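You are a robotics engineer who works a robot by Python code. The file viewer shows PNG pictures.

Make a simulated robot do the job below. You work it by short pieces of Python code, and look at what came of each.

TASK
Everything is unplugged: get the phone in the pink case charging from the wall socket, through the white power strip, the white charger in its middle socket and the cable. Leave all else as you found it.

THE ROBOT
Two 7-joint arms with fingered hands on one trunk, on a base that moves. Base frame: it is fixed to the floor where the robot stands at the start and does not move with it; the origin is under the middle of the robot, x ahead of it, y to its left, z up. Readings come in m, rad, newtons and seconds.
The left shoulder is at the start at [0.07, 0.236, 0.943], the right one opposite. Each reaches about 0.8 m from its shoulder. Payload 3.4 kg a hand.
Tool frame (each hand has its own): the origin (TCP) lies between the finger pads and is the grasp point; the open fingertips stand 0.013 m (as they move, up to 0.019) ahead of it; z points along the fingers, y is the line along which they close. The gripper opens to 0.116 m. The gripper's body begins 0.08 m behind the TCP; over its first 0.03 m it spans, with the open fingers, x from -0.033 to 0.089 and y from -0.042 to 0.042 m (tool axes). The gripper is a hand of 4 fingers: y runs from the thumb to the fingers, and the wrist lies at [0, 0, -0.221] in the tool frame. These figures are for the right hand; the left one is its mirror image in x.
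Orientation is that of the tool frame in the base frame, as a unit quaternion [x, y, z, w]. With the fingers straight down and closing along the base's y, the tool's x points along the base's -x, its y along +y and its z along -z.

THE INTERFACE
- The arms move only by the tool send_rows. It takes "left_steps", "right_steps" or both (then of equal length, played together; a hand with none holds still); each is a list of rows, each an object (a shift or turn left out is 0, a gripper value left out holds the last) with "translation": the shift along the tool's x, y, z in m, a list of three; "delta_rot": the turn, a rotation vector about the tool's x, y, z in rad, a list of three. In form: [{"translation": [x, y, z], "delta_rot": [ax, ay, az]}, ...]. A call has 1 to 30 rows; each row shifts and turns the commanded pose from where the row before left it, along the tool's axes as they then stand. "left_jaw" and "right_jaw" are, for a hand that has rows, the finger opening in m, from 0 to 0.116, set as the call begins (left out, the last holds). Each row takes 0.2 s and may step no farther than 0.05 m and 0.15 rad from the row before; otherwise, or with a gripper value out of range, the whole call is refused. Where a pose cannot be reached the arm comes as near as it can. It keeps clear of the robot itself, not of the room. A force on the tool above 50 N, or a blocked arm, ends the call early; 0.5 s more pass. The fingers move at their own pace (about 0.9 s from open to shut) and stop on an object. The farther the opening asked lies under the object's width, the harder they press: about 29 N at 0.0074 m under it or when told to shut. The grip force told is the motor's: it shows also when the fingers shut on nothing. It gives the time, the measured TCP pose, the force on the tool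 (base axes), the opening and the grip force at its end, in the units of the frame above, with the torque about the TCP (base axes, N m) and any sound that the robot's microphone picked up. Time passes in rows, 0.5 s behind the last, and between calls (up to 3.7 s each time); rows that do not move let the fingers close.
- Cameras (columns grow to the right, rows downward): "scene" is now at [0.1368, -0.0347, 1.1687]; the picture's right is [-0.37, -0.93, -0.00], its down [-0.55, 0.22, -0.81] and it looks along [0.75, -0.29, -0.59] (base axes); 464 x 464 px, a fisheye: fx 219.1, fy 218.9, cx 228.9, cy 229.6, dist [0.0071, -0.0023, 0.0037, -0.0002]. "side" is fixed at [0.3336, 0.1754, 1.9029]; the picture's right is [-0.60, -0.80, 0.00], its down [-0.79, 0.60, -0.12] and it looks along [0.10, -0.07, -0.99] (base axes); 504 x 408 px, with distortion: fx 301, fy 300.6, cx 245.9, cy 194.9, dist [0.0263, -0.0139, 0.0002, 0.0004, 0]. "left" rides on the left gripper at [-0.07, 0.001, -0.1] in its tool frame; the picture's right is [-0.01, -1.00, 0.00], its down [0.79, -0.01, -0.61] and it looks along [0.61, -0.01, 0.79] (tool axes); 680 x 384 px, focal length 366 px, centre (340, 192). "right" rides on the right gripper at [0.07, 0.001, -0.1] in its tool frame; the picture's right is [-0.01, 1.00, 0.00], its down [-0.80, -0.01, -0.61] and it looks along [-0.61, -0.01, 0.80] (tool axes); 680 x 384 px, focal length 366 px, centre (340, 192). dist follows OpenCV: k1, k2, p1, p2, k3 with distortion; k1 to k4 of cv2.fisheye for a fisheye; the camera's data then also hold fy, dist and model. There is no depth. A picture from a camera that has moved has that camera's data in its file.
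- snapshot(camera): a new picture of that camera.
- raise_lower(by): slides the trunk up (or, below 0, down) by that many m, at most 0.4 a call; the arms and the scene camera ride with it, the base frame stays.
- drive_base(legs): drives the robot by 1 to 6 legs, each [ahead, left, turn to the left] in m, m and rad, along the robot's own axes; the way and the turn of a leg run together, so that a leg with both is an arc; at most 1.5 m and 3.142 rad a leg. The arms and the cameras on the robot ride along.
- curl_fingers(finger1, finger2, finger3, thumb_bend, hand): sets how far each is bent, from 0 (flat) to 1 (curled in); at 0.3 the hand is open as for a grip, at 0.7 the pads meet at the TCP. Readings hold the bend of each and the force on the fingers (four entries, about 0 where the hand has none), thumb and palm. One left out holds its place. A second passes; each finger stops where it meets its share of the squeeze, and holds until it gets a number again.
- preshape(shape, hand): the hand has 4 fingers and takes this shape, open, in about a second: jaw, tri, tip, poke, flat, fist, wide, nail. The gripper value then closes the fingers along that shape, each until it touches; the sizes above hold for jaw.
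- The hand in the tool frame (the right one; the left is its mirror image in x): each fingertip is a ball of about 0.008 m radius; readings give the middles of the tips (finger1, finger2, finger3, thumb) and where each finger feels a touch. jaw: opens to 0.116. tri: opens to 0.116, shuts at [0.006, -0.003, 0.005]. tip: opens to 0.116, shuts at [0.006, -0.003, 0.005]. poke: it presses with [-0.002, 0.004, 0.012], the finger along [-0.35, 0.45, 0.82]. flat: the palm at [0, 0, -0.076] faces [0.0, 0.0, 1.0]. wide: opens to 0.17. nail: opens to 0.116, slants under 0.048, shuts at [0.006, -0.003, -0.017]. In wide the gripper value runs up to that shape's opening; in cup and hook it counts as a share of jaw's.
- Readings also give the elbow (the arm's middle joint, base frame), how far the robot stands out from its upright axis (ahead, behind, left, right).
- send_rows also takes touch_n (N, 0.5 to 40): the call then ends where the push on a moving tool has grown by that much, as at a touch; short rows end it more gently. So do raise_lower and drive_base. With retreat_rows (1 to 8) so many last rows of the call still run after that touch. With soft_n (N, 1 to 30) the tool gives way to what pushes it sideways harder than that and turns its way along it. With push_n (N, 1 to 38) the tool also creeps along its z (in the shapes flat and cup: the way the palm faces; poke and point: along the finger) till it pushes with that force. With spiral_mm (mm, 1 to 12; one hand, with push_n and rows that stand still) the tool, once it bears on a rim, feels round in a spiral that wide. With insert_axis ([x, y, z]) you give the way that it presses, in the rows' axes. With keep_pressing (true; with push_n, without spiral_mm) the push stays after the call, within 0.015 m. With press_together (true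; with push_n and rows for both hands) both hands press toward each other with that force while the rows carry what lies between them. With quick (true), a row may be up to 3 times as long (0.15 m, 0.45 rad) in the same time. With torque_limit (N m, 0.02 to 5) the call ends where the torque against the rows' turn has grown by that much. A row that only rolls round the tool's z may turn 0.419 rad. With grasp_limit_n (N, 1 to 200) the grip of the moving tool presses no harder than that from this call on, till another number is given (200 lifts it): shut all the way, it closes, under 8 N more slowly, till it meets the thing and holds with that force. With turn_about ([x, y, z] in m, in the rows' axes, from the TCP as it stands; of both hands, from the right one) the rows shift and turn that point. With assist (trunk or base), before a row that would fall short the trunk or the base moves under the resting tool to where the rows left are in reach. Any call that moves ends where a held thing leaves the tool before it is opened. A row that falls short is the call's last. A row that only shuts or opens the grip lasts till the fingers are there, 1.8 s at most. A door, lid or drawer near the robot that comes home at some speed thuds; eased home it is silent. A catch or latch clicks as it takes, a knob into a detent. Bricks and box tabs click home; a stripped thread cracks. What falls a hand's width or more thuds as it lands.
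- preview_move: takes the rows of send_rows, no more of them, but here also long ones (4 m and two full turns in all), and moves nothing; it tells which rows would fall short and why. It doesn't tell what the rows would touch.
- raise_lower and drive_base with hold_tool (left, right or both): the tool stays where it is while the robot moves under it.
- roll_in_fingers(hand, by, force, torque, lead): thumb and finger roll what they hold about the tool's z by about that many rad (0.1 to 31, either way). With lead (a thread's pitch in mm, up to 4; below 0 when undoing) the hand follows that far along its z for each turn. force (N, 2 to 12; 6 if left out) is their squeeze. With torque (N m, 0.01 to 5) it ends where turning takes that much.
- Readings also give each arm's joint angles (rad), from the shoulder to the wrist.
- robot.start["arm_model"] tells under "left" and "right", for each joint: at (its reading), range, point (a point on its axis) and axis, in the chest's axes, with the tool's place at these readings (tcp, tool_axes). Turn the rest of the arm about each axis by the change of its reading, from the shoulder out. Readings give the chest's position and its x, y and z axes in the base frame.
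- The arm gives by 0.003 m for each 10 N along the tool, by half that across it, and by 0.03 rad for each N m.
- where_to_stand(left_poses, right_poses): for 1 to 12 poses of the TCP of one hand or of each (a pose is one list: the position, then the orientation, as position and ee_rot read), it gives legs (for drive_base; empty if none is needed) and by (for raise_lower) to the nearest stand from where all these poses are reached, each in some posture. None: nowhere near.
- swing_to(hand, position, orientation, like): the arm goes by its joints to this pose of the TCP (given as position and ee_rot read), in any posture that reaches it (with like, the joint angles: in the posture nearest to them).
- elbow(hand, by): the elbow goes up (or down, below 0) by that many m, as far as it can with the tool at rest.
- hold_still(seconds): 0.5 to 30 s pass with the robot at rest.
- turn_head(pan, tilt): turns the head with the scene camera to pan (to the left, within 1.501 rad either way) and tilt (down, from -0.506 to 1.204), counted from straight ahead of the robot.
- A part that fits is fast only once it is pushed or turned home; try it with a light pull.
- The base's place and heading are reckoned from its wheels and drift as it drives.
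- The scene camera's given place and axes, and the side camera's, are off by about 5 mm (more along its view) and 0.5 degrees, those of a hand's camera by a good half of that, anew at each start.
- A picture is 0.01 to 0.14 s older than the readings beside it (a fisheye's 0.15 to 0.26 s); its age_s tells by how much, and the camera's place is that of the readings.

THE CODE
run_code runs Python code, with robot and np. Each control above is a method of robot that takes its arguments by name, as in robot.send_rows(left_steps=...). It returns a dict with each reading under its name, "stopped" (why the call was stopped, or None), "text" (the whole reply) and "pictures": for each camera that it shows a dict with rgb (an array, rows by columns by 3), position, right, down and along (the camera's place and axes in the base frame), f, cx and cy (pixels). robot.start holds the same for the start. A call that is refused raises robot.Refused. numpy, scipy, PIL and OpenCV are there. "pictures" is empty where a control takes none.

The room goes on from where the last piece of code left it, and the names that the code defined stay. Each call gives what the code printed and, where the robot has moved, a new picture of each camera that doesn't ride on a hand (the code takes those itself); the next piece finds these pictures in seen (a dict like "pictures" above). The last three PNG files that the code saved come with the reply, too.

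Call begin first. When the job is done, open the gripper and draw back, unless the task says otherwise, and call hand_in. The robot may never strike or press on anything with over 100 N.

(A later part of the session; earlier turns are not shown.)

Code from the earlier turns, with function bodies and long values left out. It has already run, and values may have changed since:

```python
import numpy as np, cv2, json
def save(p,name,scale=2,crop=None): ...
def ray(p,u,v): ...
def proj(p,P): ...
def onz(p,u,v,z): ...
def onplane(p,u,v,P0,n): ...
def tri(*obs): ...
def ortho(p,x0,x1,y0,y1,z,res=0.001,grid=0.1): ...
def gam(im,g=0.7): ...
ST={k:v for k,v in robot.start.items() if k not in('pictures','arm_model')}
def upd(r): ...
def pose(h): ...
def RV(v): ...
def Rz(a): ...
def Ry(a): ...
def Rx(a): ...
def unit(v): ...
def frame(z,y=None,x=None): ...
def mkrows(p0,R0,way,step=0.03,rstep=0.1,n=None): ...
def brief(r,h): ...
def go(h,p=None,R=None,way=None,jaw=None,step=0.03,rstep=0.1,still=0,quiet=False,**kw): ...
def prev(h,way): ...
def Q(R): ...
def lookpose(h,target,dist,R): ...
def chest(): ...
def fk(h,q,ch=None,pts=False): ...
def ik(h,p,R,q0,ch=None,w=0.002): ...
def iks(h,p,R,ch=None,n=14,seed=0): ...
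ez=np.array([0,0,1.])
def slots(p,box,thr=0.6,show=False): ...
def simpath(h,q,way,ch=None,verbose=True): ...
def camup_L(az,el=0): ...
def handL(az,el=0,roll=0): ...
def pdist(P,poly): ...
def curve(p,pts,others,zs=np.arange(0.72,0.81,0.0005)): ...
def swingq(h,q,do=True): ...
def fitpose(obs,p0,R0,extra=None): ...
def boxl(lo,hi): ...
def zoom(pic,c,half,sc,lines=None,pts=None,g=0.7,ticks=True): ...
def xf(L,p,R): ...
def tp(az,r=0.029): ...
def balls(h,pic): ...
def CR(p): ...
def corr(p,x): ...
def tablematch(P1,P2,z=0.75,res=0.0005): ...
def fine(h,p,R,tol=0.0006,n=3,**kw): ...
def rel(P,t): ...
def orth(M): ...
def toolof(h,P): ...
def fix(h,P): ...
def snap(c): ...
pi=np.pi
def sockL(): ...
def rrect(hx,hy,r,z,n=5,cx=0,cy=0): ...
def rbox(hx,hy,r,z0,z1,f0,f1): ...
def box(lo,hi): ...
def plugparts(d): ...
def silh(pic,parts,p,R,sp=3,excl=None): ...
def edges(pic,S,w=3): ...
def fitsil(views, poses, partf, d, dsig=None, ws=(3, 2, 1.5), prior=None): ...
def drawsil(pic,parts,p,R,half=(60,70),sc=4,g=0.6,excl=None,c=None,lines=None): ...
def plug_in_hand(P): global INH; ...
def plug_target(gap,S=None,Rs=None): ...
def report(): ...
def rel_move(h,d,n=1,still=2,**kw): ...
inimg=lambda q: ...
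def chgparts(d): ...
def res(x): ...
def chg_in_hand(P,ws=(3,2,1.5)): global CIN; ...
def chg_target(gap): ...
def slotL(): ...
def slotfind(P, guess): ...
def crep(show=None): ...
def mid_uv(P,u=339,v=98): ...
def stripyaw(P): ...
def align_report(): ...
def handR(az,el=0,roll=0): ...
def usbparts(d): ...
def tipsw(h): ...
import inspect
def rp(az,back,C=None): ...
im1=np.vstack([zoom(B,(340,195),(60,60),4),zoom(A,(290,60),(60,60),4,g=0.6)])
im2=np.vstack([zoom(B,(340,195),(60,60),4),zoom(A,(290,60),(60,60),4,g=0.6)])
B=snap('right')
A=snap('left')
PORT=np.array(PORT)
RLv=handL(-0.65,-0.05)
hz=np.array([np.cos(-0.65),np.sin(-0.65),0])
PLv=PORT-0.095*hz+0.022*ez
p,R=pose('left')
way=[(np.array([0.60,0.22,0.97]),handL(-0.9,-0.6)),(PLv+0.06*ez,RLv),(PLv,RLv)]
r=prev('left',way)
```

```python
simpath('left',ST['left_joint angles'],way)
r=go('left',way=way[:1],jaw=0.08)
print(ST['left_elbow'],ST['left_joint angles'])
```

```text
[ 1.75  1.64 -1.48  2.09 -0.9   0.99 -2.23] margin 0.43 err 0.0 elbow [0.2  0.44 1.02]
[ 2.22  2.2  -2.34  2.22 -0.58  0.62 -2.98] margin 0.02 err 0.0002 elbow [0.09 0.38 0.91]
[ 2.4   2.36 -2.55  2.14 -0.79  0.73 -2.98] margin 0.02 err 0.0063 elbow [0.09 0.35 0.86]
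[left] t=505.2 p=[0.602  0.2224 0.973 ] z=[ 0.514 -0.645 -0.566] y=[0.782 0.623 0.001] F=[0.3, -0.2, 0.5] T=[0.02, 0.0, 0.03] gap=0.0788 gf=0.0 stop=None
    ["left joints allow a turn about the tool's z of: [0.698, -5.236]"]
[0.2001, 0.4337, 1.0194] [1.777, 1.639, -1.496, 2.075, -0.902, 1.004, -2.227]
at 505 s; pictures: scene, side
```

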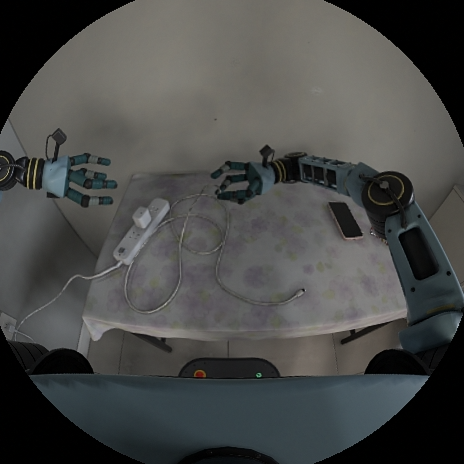

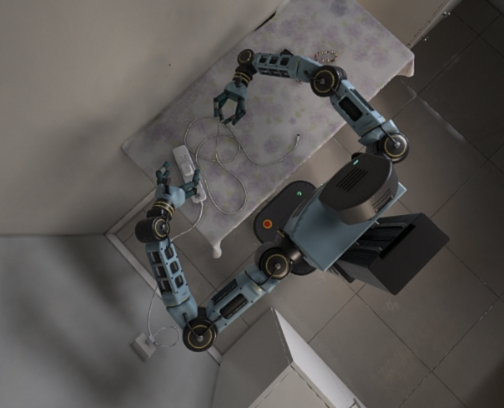

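```python
RLv=handL(-0.72,-0.08);hz=np.array([np.cos(-0.72),np.sin(-0.72),0])
PLv=PORT-0.10*hz+0.026*ez
r=go('left',way=[(PLv+0.06*ez,RLv),(PLv,RLv)],step=0.02,rstep=0.07,still=2);print(ST['left_elbow'],ST['left_joint angles'])
RI=handR(pi/2-0.24,0)
def tcp_for(tip,R,tipT=np.array([-0.019-0.0167,0,0.006])): return tip-R@tipT
Pa=tcp_for(PORT+0.03*ez,RI)
way=[(np.array([0.69,0.06,0.895]),handR(1.7,0)),(Pa,RI)]
prev('right',way)
r=go('right',way=way,step=0.015,rstep=0.05,still=3);print(ST['right_finger forces'],ST['right_joint angles'])
B=snap('right');A=snap('left')
save(B,'b.png',1.5);save(A,'a.png',1.5)
```

```text
[left] t=508.0 p=[0.5749 0.2712 0.8479] z=[ 0.748 -0.659 -0.077] y=[0.661 0.751 0.003] F=[-0.1, 0.5, -0.5] T=[0.01, 0.0, -0.02] gap=0.0788 gf=0.0 stop=None
    ["left joints allow a turn about the tool's z of: [0.175, -6.283]"]
[0.1066, 0.3623, 0.8679] [2.44, 2.295, -2.552, 2.056, -0.728, 0.819, -3.016]
4 every row is in reach
right fingertips at the last pose, as now bent (base frame): [[0.677, 0.197, 0.906], [0.655, 0.202, 0.868], [0.643, 0.204, 0.868], [0.613, 0.212, 0.905]]
[right] t=512.5 p=[0.6464 0.1996 0.8869] z=[ 0.229  0.973 -0.003] y=[ 0.973 -0.229  0.001] F=[-0.3, 1.2, -0.5] T=[0.02, -0.02, 0.02] gap=0.0514 gf=27.7 stop=None
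    ["right joints allow a turn about the tool's z of: [1.92, -2.094]"]
[0.0, 27.2, 27.2, 0.0, 0.0, 0.1] [0.885, 0.168, -1.187, 1.567, -2.115, 0.195, -1.716]
at 513 s; pictures: scene, side, b.png, a.png
```

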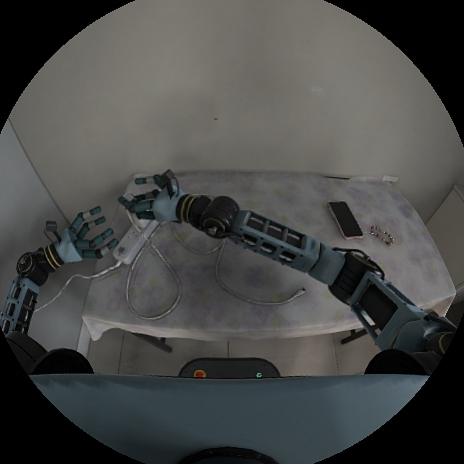

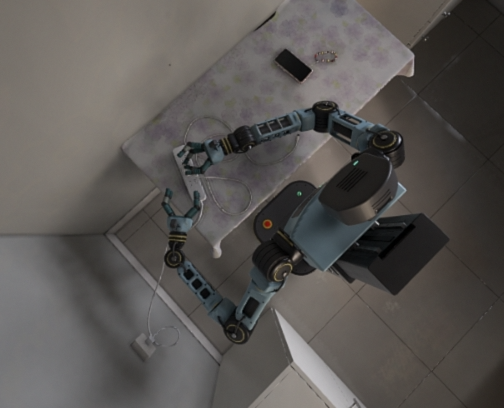

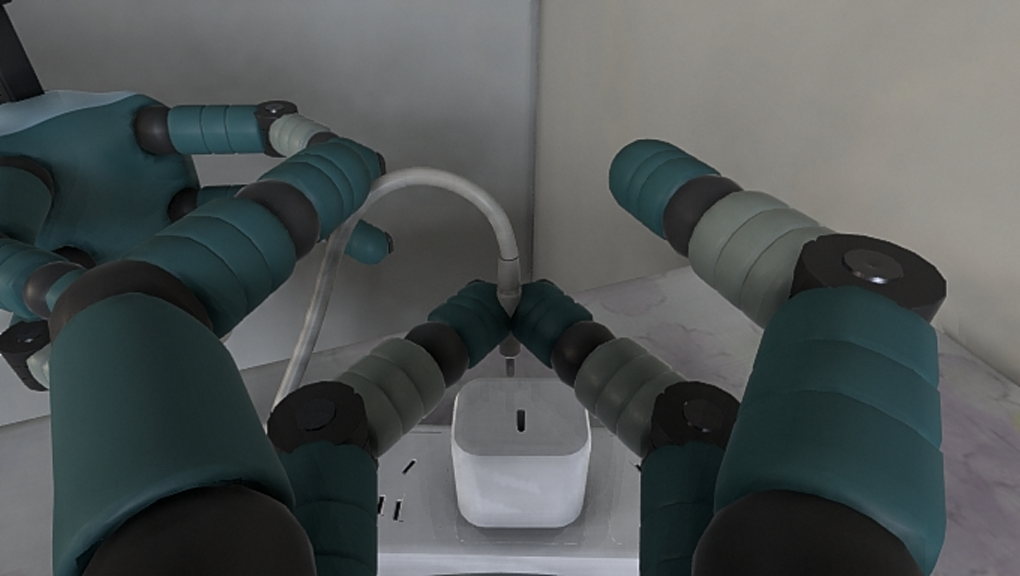

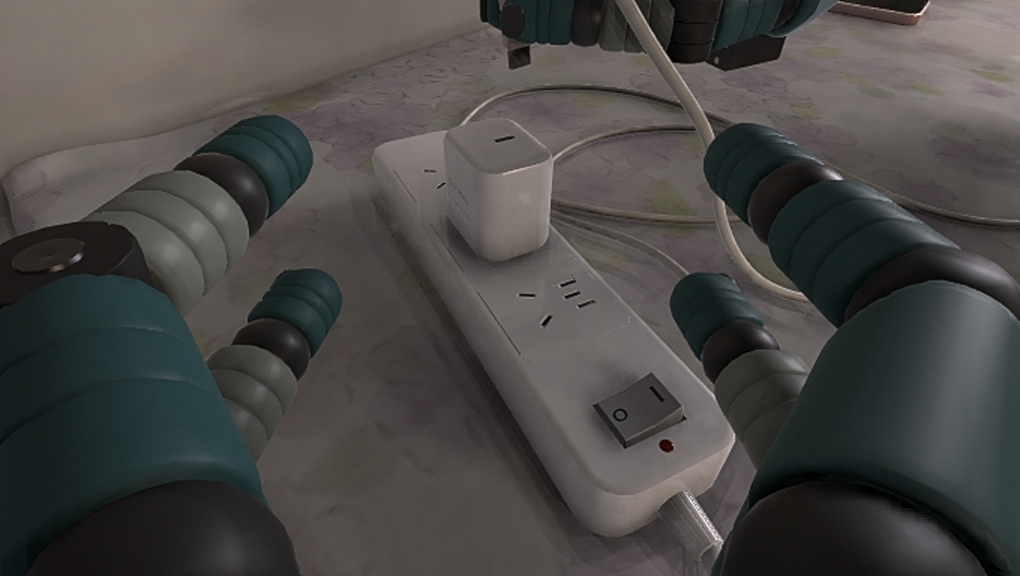

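```python
p,R=pose('right')
r=rel_move('right',-0.02*ez+0.002*R[:,1],4,3)
B=snap('right');A=snap('left')
save(zoom(B,(340,255),(55,50),9,g=0.7),'b.png',1);save(zoom(A,(338,72),(55,50),9,g=0.6),'a.png',1)
```

```text
[right] t=514.0 p=[0.6492 0.1986 0.8674] z=[ 0.231  0.973 -0.001] y=[ 0.973 -0.231  0.001] F=[0.6, -0.1, -0.4] T=[-0.02, 0.04, 0.01] gap=0.0514 gf=27.4 stop=None
    ["right joints allow a turn about the tool's z of: [2.269, -2.094]"]
at 514 s; pictures: scene, side, b.png, a.png
```

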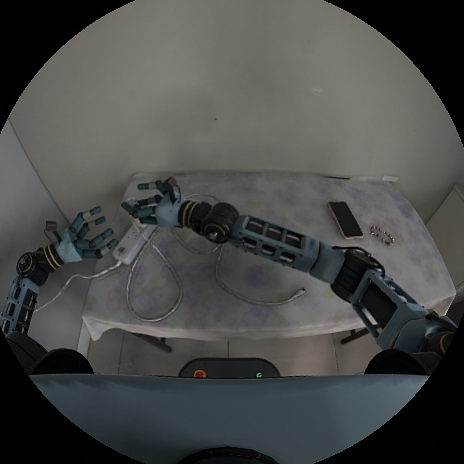

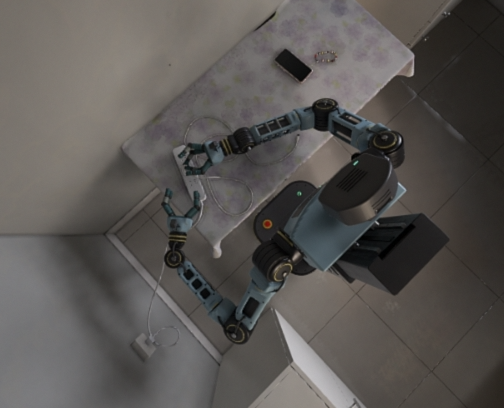

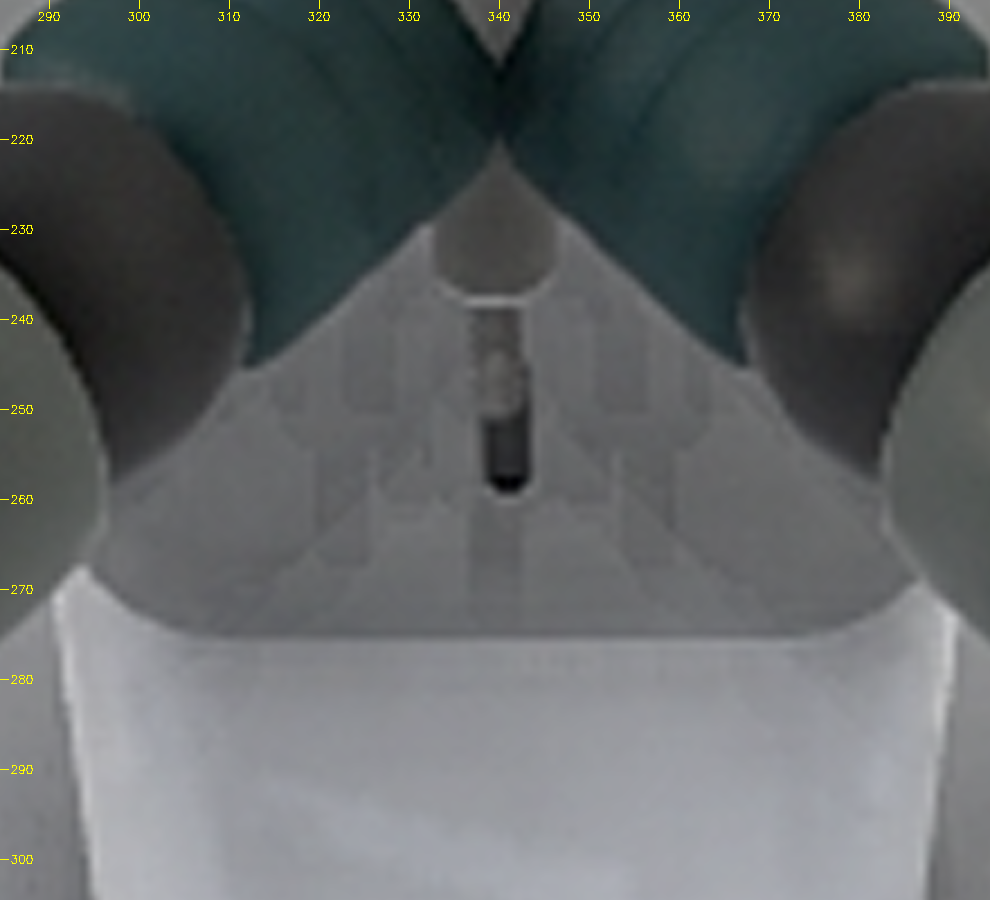

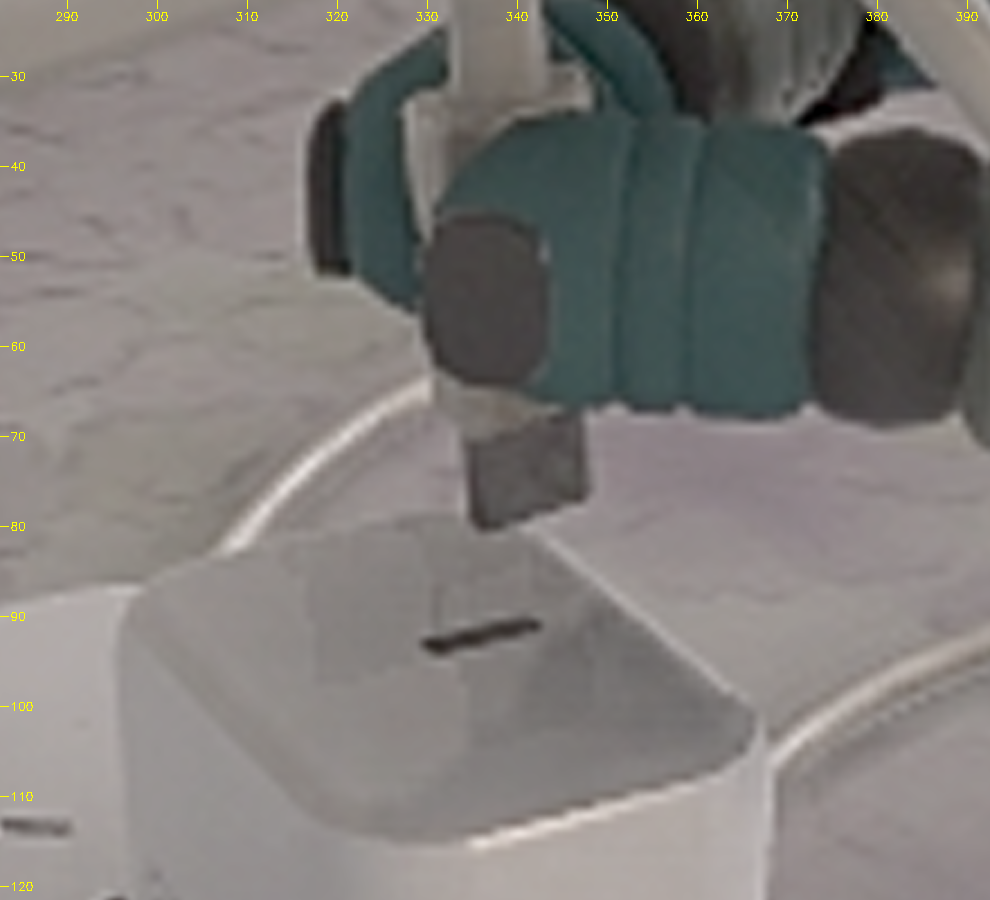

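```python
p,R=B['tool']
tn,e1=tri((B,339.6,250.6),(A,348.2,76.0));pn,e2=tri((B,340.8,259.5),(A,342.8,90.8))
print(tn,e1,pn,e2,'port-tip in tool',R.T@(pn-tn))
ht,e3=tri((B,339.8,194),(A,338,31.3));print(ht,e3)
# intersect left rays with the plug's plane
n=R[:,1]
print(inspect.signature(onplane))
def onp(pic,u,v,p0,n):
    o,d=ray(pic,u,v);return o+d*((p0-o)@n)/(d@n)
a=onp(A,338,31.3,tn,n);b=onp(A,341.7,77.8,tn,n);print('axis in tool',R.T@unit(b-a),np.linalg.norm(b-a))
a2=onp(A,337.5,24,tn,n);print(R.T@unit(b-a2))
c=onp(A,336,92.1,pn,n);print('port-tip',R.T@(c-b),c)
print('tip in tool',R.T@(b-p))
```

```text
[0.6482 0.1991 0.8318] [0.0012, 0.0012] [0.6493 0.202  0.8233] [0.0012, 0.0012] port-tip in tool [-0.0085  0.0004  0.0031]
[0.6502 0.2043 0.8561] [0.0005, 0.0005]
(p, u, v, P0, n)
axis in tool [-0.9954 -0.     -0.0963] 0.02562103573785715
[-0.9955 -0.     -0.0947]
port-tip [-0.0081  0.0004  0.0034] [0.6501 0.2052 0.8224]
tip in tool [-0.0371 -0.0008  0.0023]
at 514 s; pictures: none, as the robot has not moved
```

```python
Z3={'translation':[0,0,0]}
r=upd(robot.send_rows(right_steps=[{'translation':[0,0.0004,0.0033]}]+[{'delta_rot':[0,0.032,0]}]*3+[Z3],turn_about=[-0.0365,0,0.003]));brief(r,'right')
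r=rel_move('right',-0.005*ez,2,3)
B=snap('right');A=snap('left')
save(np.hstack([zoom(B,(340,240),(40,45),9,g=0.7),zoom(A,(338,72),(40,45),9,g=0.6)]),'a.png',1)
```

```text
[right] t=515.2 p=[0.6505 0.1987 0.8661] z=[0.232 0.969 0.088] y=[ 0.973 -0.232 -0.004] F=[-1.0, -0.3, 0.3] T=[-0.03, -0.03, -0.02] gap=0.0514 gf=26.7 stop=None
    ["right joints allow a turn about the tool's z of: [4.887, -1.92]"]
[right] t=516.3 p=[0.649  0.1983 0.8608] z=[0.229 0.969 0.089] y=[ 0.973 -0.229 -0.003] F=[0.2, 0.1, -0.4] T=[0.04, -0.02, 0.02] gap=0.0514 gf=27.4 stop=None
    ["right joints allow a turn about the tool's z of: [4.887, -1.92]"]
at 516 s; pictures: scene, side, a.png
```

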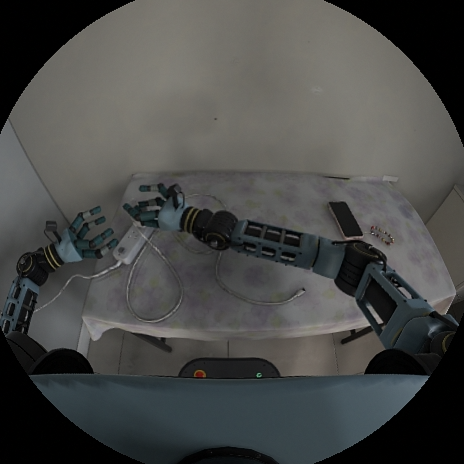

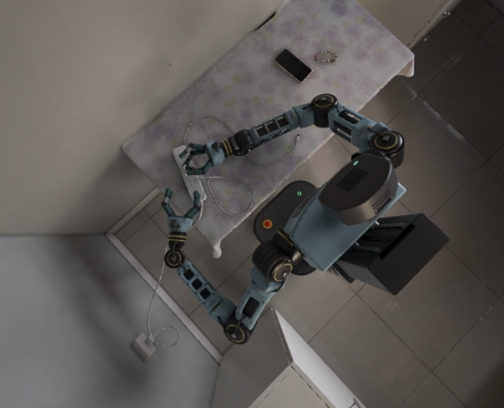

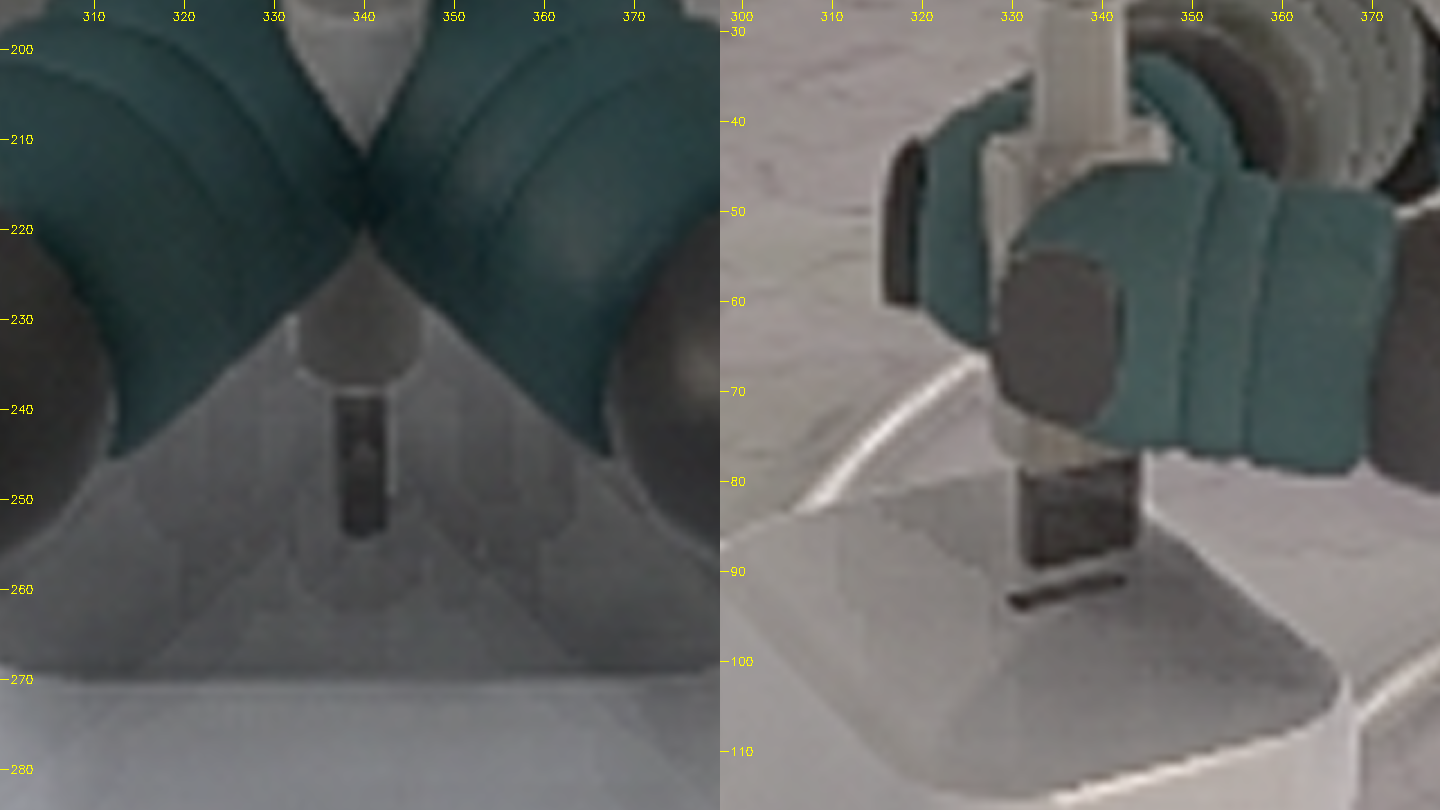

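```python
p,R=pose('right');hz=unit(R[:,2]*[1,1,0])
r=rel_move('right',0.0009*hz+0.0002*R[:,1]-0.0015*ez,1,3)
B=snap('right');A=snap('left')
im1=np.hstack([zoom(B,(340,245),(30,25),9,g=0.7),zoom(A,(338,85),(30,25),9,g=0.6)])
r=rel_move('right',-0.005*ez,10,2,touch_n=5)
B=snap('right');A=snap('left')
im2=np.hstack([zoom(B,(340,245),(30,25),9,g=0.7),zoom(A,(338,85),(30,25),9,g=0.6)])
save(np.vstack([im1,im2]),'a.png',1)
```

```text
[right] t=517.2 p=[0.6499 0.1997 0.8589] z=[0.229 0.969 0.089] y=[ 0.973 -0.229 -0.003] F=[0.3, 0.5, -0.3] T=[0.0, 0.0, 0.04] gap=0.0514 gf=27.0 stop=None
    ["right joints allow a turn about the tool's z of: [4.887, -1.92]"]
[right] t=520.0 p=[0.6502 0.2001 0.8574] z=[0.232 0.969 0.088] y=[ 0.973 -0.232 -0.004] F=[-0.8, -1.1, 1.6] T=[0.0, 0.02, 0.01] gap=0.0513 gf=27.1 stop=stopped in row 11 (right hand): the force on the tool changed by as much as was asked; the commanded pose now lies on the row's line, as far along as the tool got
    ["right joints allow a turn about the tool's z of: [4.887, -1.92]", "stopped in row 11 (right hand): the force on the tool changed by as much as was asked; the commanded pose now lies on the row's line, as far along as the tool got"]
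at 520 s; pictures: scene, side, a.png
```

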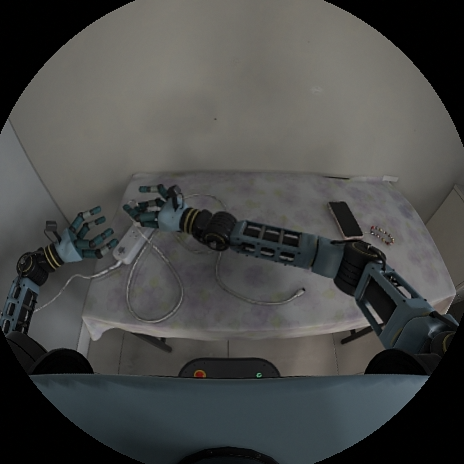

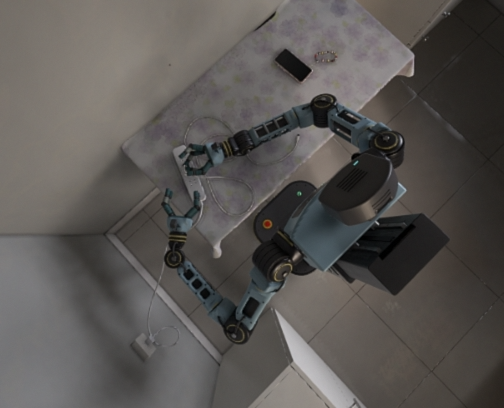

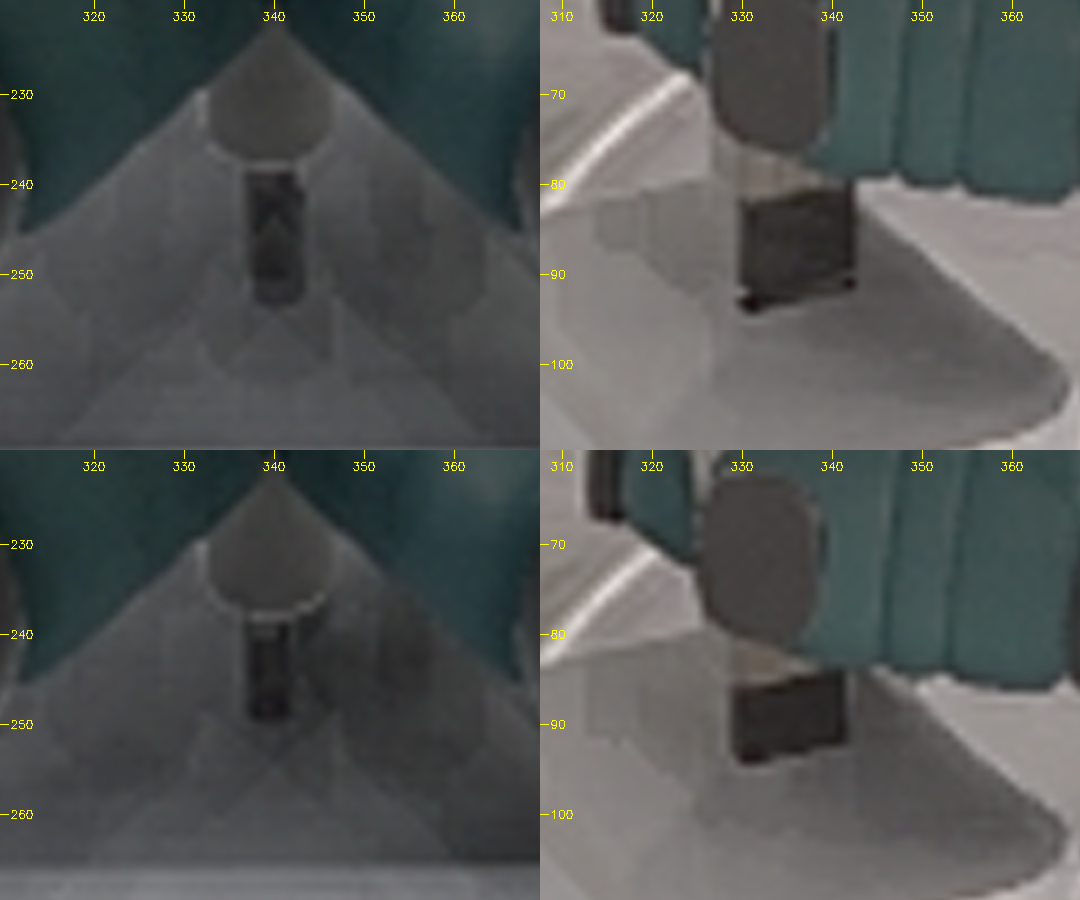

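```python
r=rel_move('right',-0.009*ez,15,2,touch_n=14)
print(r['text'])
B=snap('right');A=snap('left')
save(np.hstack([zoom(B,(340,230),(40,45),9,g=0.7),zoom(A,(338,72),(40,45),9,g=0.6)]),'a.png',1)
```

```text
[right] t=523.5 p=[0.6493 0.1999 0.8538] z=[0.231 0.968 0.102] y=[ 0.973 -0.232 -0.001] F=[0.0, -0.1, 14.9] T=[0.09, -0.07, 0.0] gap=0.0514 gf=27.8 stop=None
    ["right joints allow a turn about the tool's z of: [4.712, -1.92]"]
time_s: 523.5
left_position: [0.5732, 0.2712, 0.8483]
left_ee_rot: [0.261, 0.686, -0.239, 0.635]
left_force: [0.3, -0.3, -0.4]
left_mean force: [-0.32, -0.04, -0.04]
left_torque: [0.01, 0.0, -0.02]
left_finger_gap: 0.0788
left_finger_force: 0.1
left_shape: jaw
left_bend: [0.43, 0.42, 0.43, 0.43]
left_finger forces: [0.0, 0.0, 0.0, 0.1, 0.0, 0.0]
left_fingertips: [[-0.019, 0.0479, 0.0051], [0.0196, 0.0484, 0.0051], [0.0187, -0.0478, 0.0048], [-0.0179, -0.0477, 0.0036]]
left_joint angles: [2.443, 2.292, -2.555, 2.053, -0.728, 0.817, -3.014]
left_elbow: [0.1099, 0.3672, 0.8717]
right_position: [0.6493, 0.1999, 0.8538]
right_ee_rot: [0.526, 0.415, 0.582, -0.46]
right_force: [0.0, -0.1, 14.9]
right_mean force: [0.9, -0.19, 14.68]
right_torque: [0.09, -0.07, 0.0]
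right_finger_gap: 0.0514
right_finger_force: 27.8
right_shape: fingers
right_bend: [0.56, 0.71, 0.71, 0.49]
right_finger forces: [0.0, 28.1, 26.8, 0.0, 0.0, 0.0]
right_fingertips: [[0.0193, 0.0292, 0.0052], [-0.0196, 0.0061, 0.0042], [-0.0187, -0.0062, 0.0036], [0.0187, -0.0373, 0.0039]]
right_touch: [-, [-0.0186, 0.003, 0.0044], [-0.0188, -0.0029, 0.0047], -]
right_joint angles: [1.012, 0.183, -1.468, 1.433, -2.009, -0.182, -1.676]
right_elbow: [0.5115, -0.3043, 0.8696]
right joints allow a turn about the tool's z of: [4.712, -1.92]
trunk travel left (down, up): [-0.521, 0.419]
robot x, y, heading: [0.1763, -0.0806, 0.115]
stands out: [0.546, 0.263, 0.534, 0.319]
chest position: [0.179, -0.0816, 1.0133]
chest axes: [[0.9936, 0.1126, -0.0001], [-0.1126, 0.9936, -0.0006], [0.0001, 0.0006, 1.0]]
head pan, tilt: [0.0, 0.899]
at 524 s; pictures: scene, side, a.png
```

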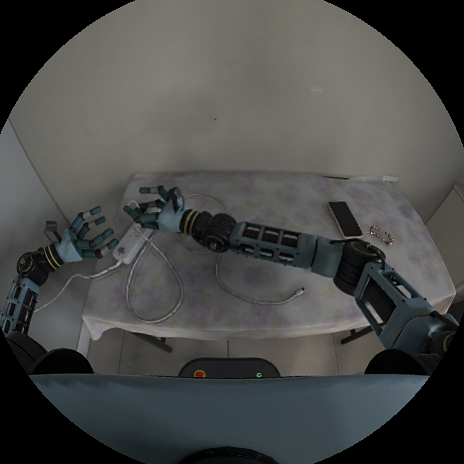

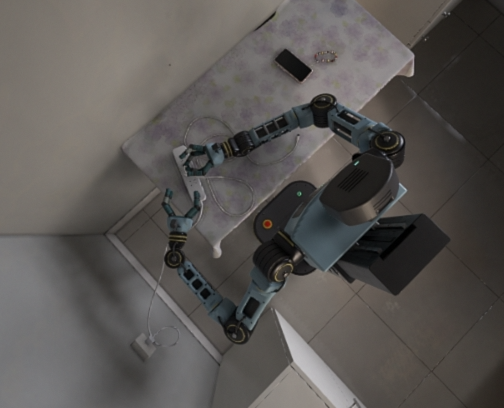

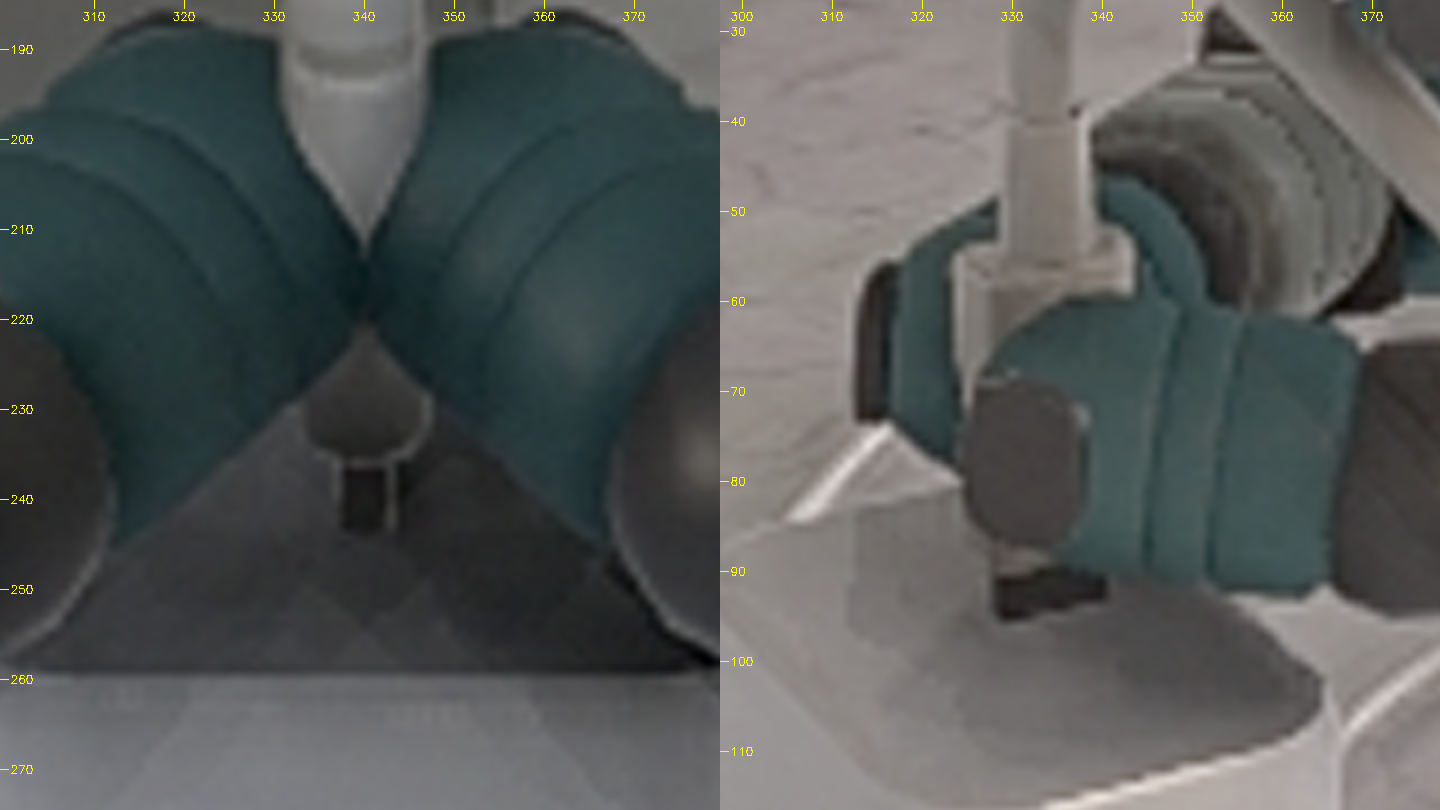

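```python
p,R=pose('right');hz=unit(R[:,2]*[1,1,0])
r=rel_move('right',-0.005*ez-0.0008*hz,10,2,touch_n=10)
print(ST['right_mean force'],ST['right_touch'],ST['right_finger forces'])
B=snap('right');A=snap('left')
save(np.hstack([zoom(B,(340,230),(40,45),9,g=0.7),zoom(A,(338,72),(40,45),9,g=0.6)]),'a.png',1)
```

```text
[right] t=526.1 p=[0.6485 0.1991 0.852 ] z=[0.232 0.967 0.107] y=[ 0.972 -0.234 -0.002] F=[0.3, -0.4, 20.1] T=[0.09, 0.01, 0.01] gap=0.0514 gf=28.0 stop=None
    ["right joints allow a turn about the tool's z of: [4.712, -1.92]"]
[-0.08, -0.27, 19.91] [None, [-0.0195, 0.0033, 0.0045], [-0.0197, -0.0028, 0.0033], None] [0.1, 28.1, 27.8, 0.1, 0.1, 0.1]
at 526 s; pictures: scene, side, a.png
```

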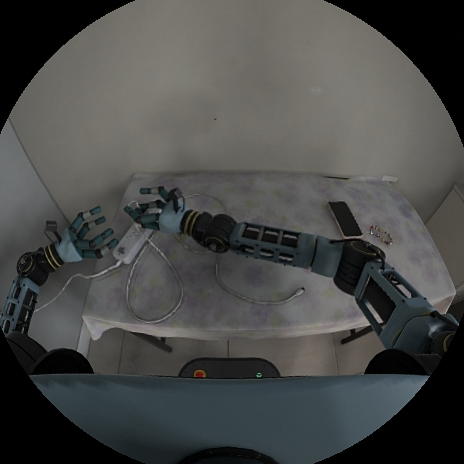

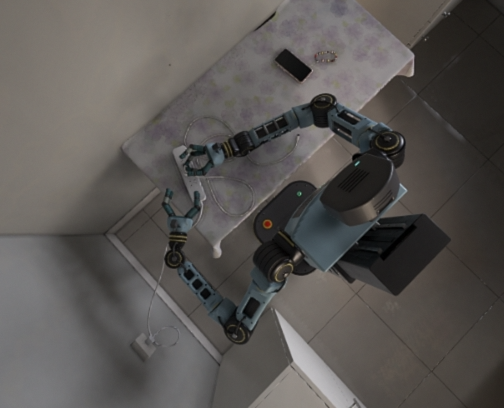

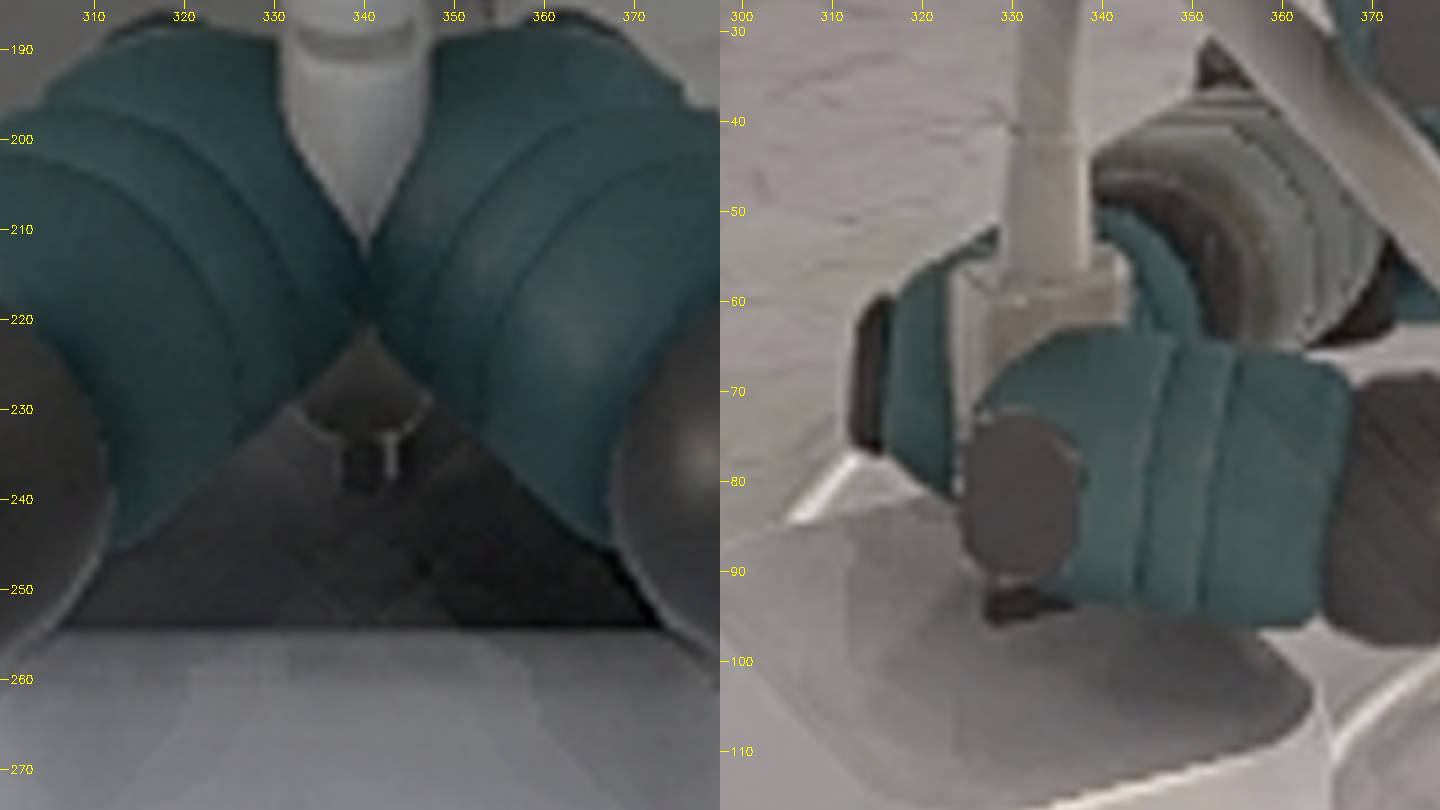

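```python
for i in range(4):
    F=ST['right_mean force'][2]
    if F<2.5:break
    r=rel_move('right',min(0.005,F*0.0004)*ez,2,3);print(ST['right_mean force'])
B=snap('right');A=snap('left')
save(np.hstack([zoom(B,(340,230),(40,45),9,g=0.7),zoom(A,(338,72),(40,45),9,g=0.6)]),'a.png',1)
```

```text
[right] t=527.2 p=[0.6487 0.1995 0.8525] z=[0.23  0.968 0.098] y=[ 0.973 -0.231 -0.001] F=[-1.3, -0.3, 12.4] T=[0.08, -0.02, 0.05] gap=0.0514 gf=28.3 stop=None
    ["right joints allow a turn about the tool's z of: [4.712, -1.92]"]
[-0.71, -0.28, 12.08]
[right] t=528.3 p=[0.6491 0.1998 0.8533] z=[0.231 0.969 0.089] y=[ 0.973 -0.232 -0.003] F=[-0.2, 0.2, 2.9] T=[0.03, 0.02, 0.0] gap=0.0514 gf=28.0 stop=None
    ["right joints allow a turn about the tool's z of: [4.712, -1.92]"]
[-0.1, 0.19, 3.12]
[right] t=529.8 p=[0.6516 0.2008 0.8551] z=[0.231 0.969 0.089] y=[ 0.973 -0.231 -0.005] F=[-0.4, 0.1, 0.0] T=[0.03, 0.03, -0.01] gap=0.0514 gf=28.6 stop=None
    ["right joints allow a turn about the tool's z of: [4.712, -1.92]"]
[-1.03, 0.15, 0.1]
at 530 s; pictures: scene, side, a.png
```

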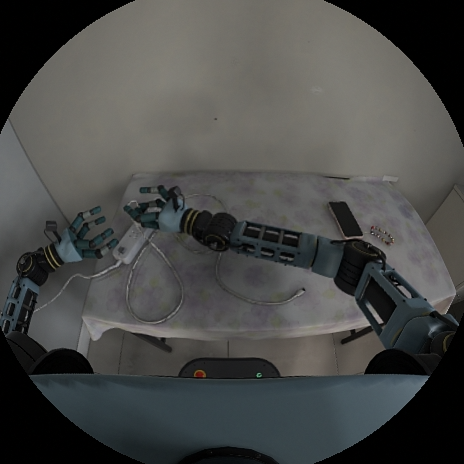

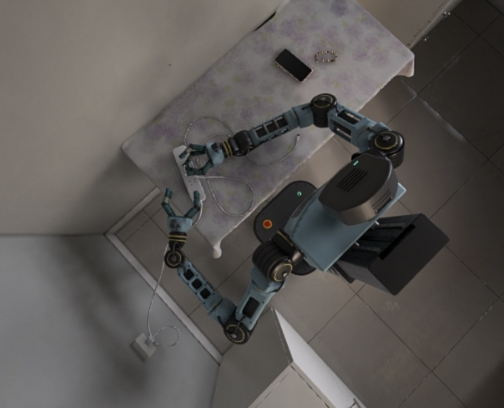

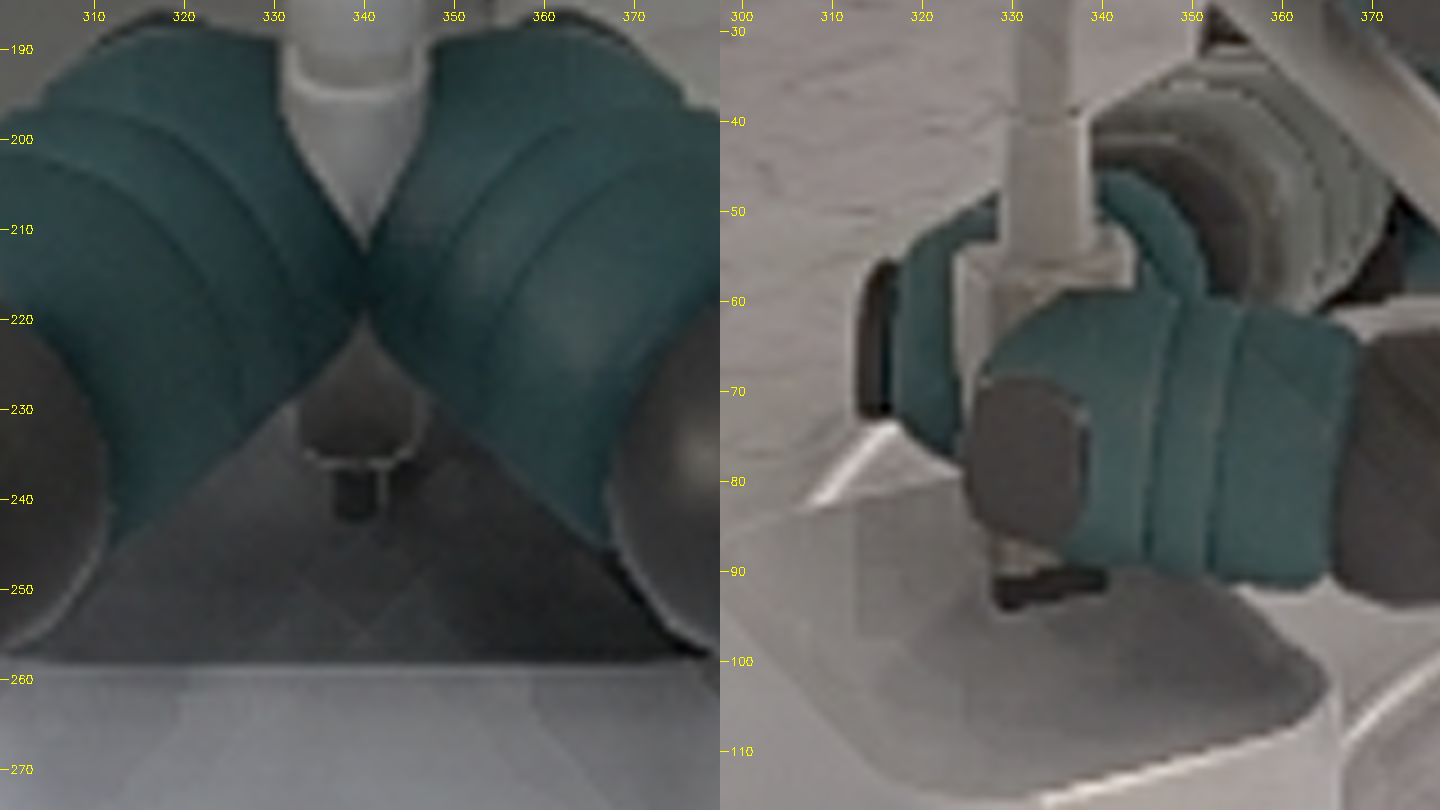

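```python
r=upd(robot.send_rows(right_steps=[Z3]*6,right_jaw=0.06));brief(r,'right');print(ST['right_fingertips'])
B=snap('right');A=snap('left')
im1=np.hstack([zoom(B,(340,220),(40,45),6,g=0.7),zoom(A,(338,65),(40,45),6,g=0.6)])
r=rel_move('right',0.0045*ez,2,2,right_jaw=0.02);print(ST['right_fingertips'])
B=snap('right');A=snap('left')
im2=np.hstack([zoom(B,(340,220),(40,45),6,g=0.7),zoom(A,(338,65),(40,45),6,g=0.6)])
save(np.vstack([im1,im2]),'a.png',1)
```

```text
[right] t=532.0 p=[0.6508 0.2    0.8535] z=[0.231 0.969 0.087] y=[ 0.973 -0.231 -0.003] F=[-0.2, 0.1, 0.5] T=[-0.03, -0.03, 0.03] gap=0.0269 gf=0.9 stop=None
    ["right joints allow a turn about the tool's z of: [4.712, -1.92]"]
[[0.0185, 0.017, 0.0051], [-0.0191, 0.0212, 0.0042], [-0.0193, -0.0203, 0.0036], [0.0192, -0.0208, 0.0038]]
[right] t=533.1 p=[0.6509 0.1985 0.8566] z=[0.231 0.969 0.087] y=[ 0.973 -0.231 -0.003] F=[0.4, -0.3, -0.6] T=[0.0, 0.0, 0.0] gap=0.02 gf=0.0 stop=stopped in row 3 (right hand): the held thing left the tool; the commanded pose is now the measured one
    ["right joints allow a turn about the tool's z of: [4.712, -1.92]", 'stopped in row 3 (right hand): the held thing left the tool; the commanded pose is now the measured one']
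[[0.0192, 0.0169, 0.0057], [-0.0188, 0.021, 0.0061], [-0.0193, -0.0203, 0.0041], [0.0179, -0.019, 0.0053]]
at 533 s; pictures: scene, side, a.png
```

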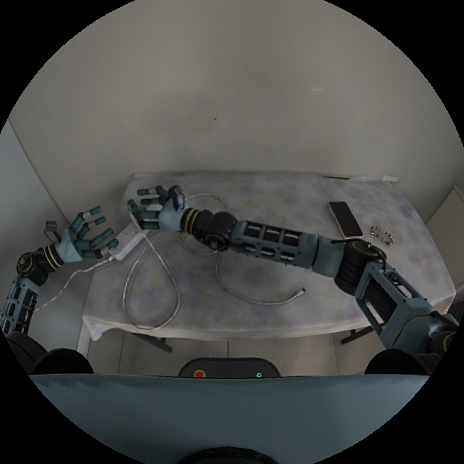

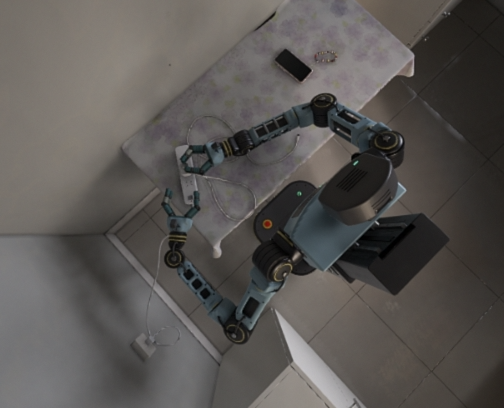

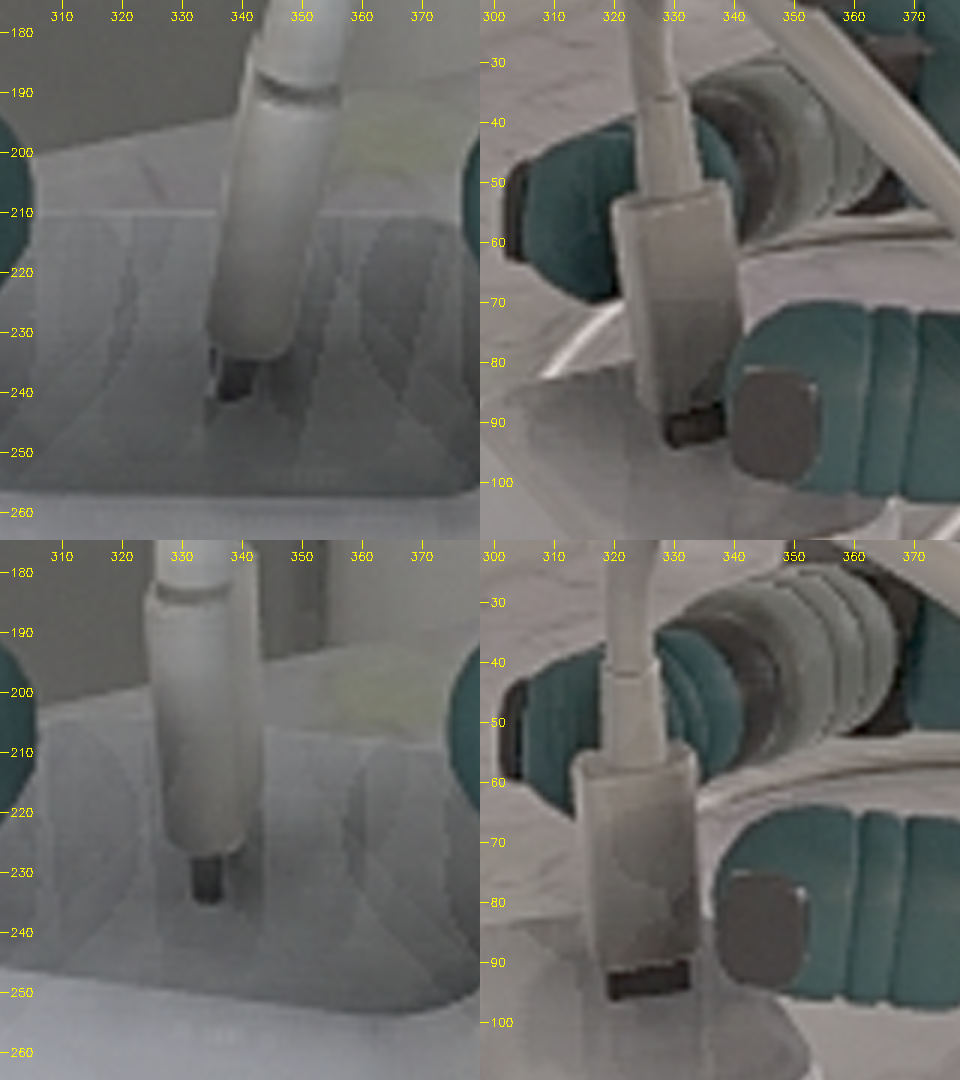

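```python
upd(robot.hold_still(seconds=1.0))
B=snap('right');A=snap('left')
save(B,'b.png',1.5);save(A,'a.png',1.5)
S=snap('side');save(zoom(S,(200,230),(110,130),4,g=0.7),'c.png',1)
```

```text
at 535 s; pictures: scene, side, b.png, a.png, c.png
```

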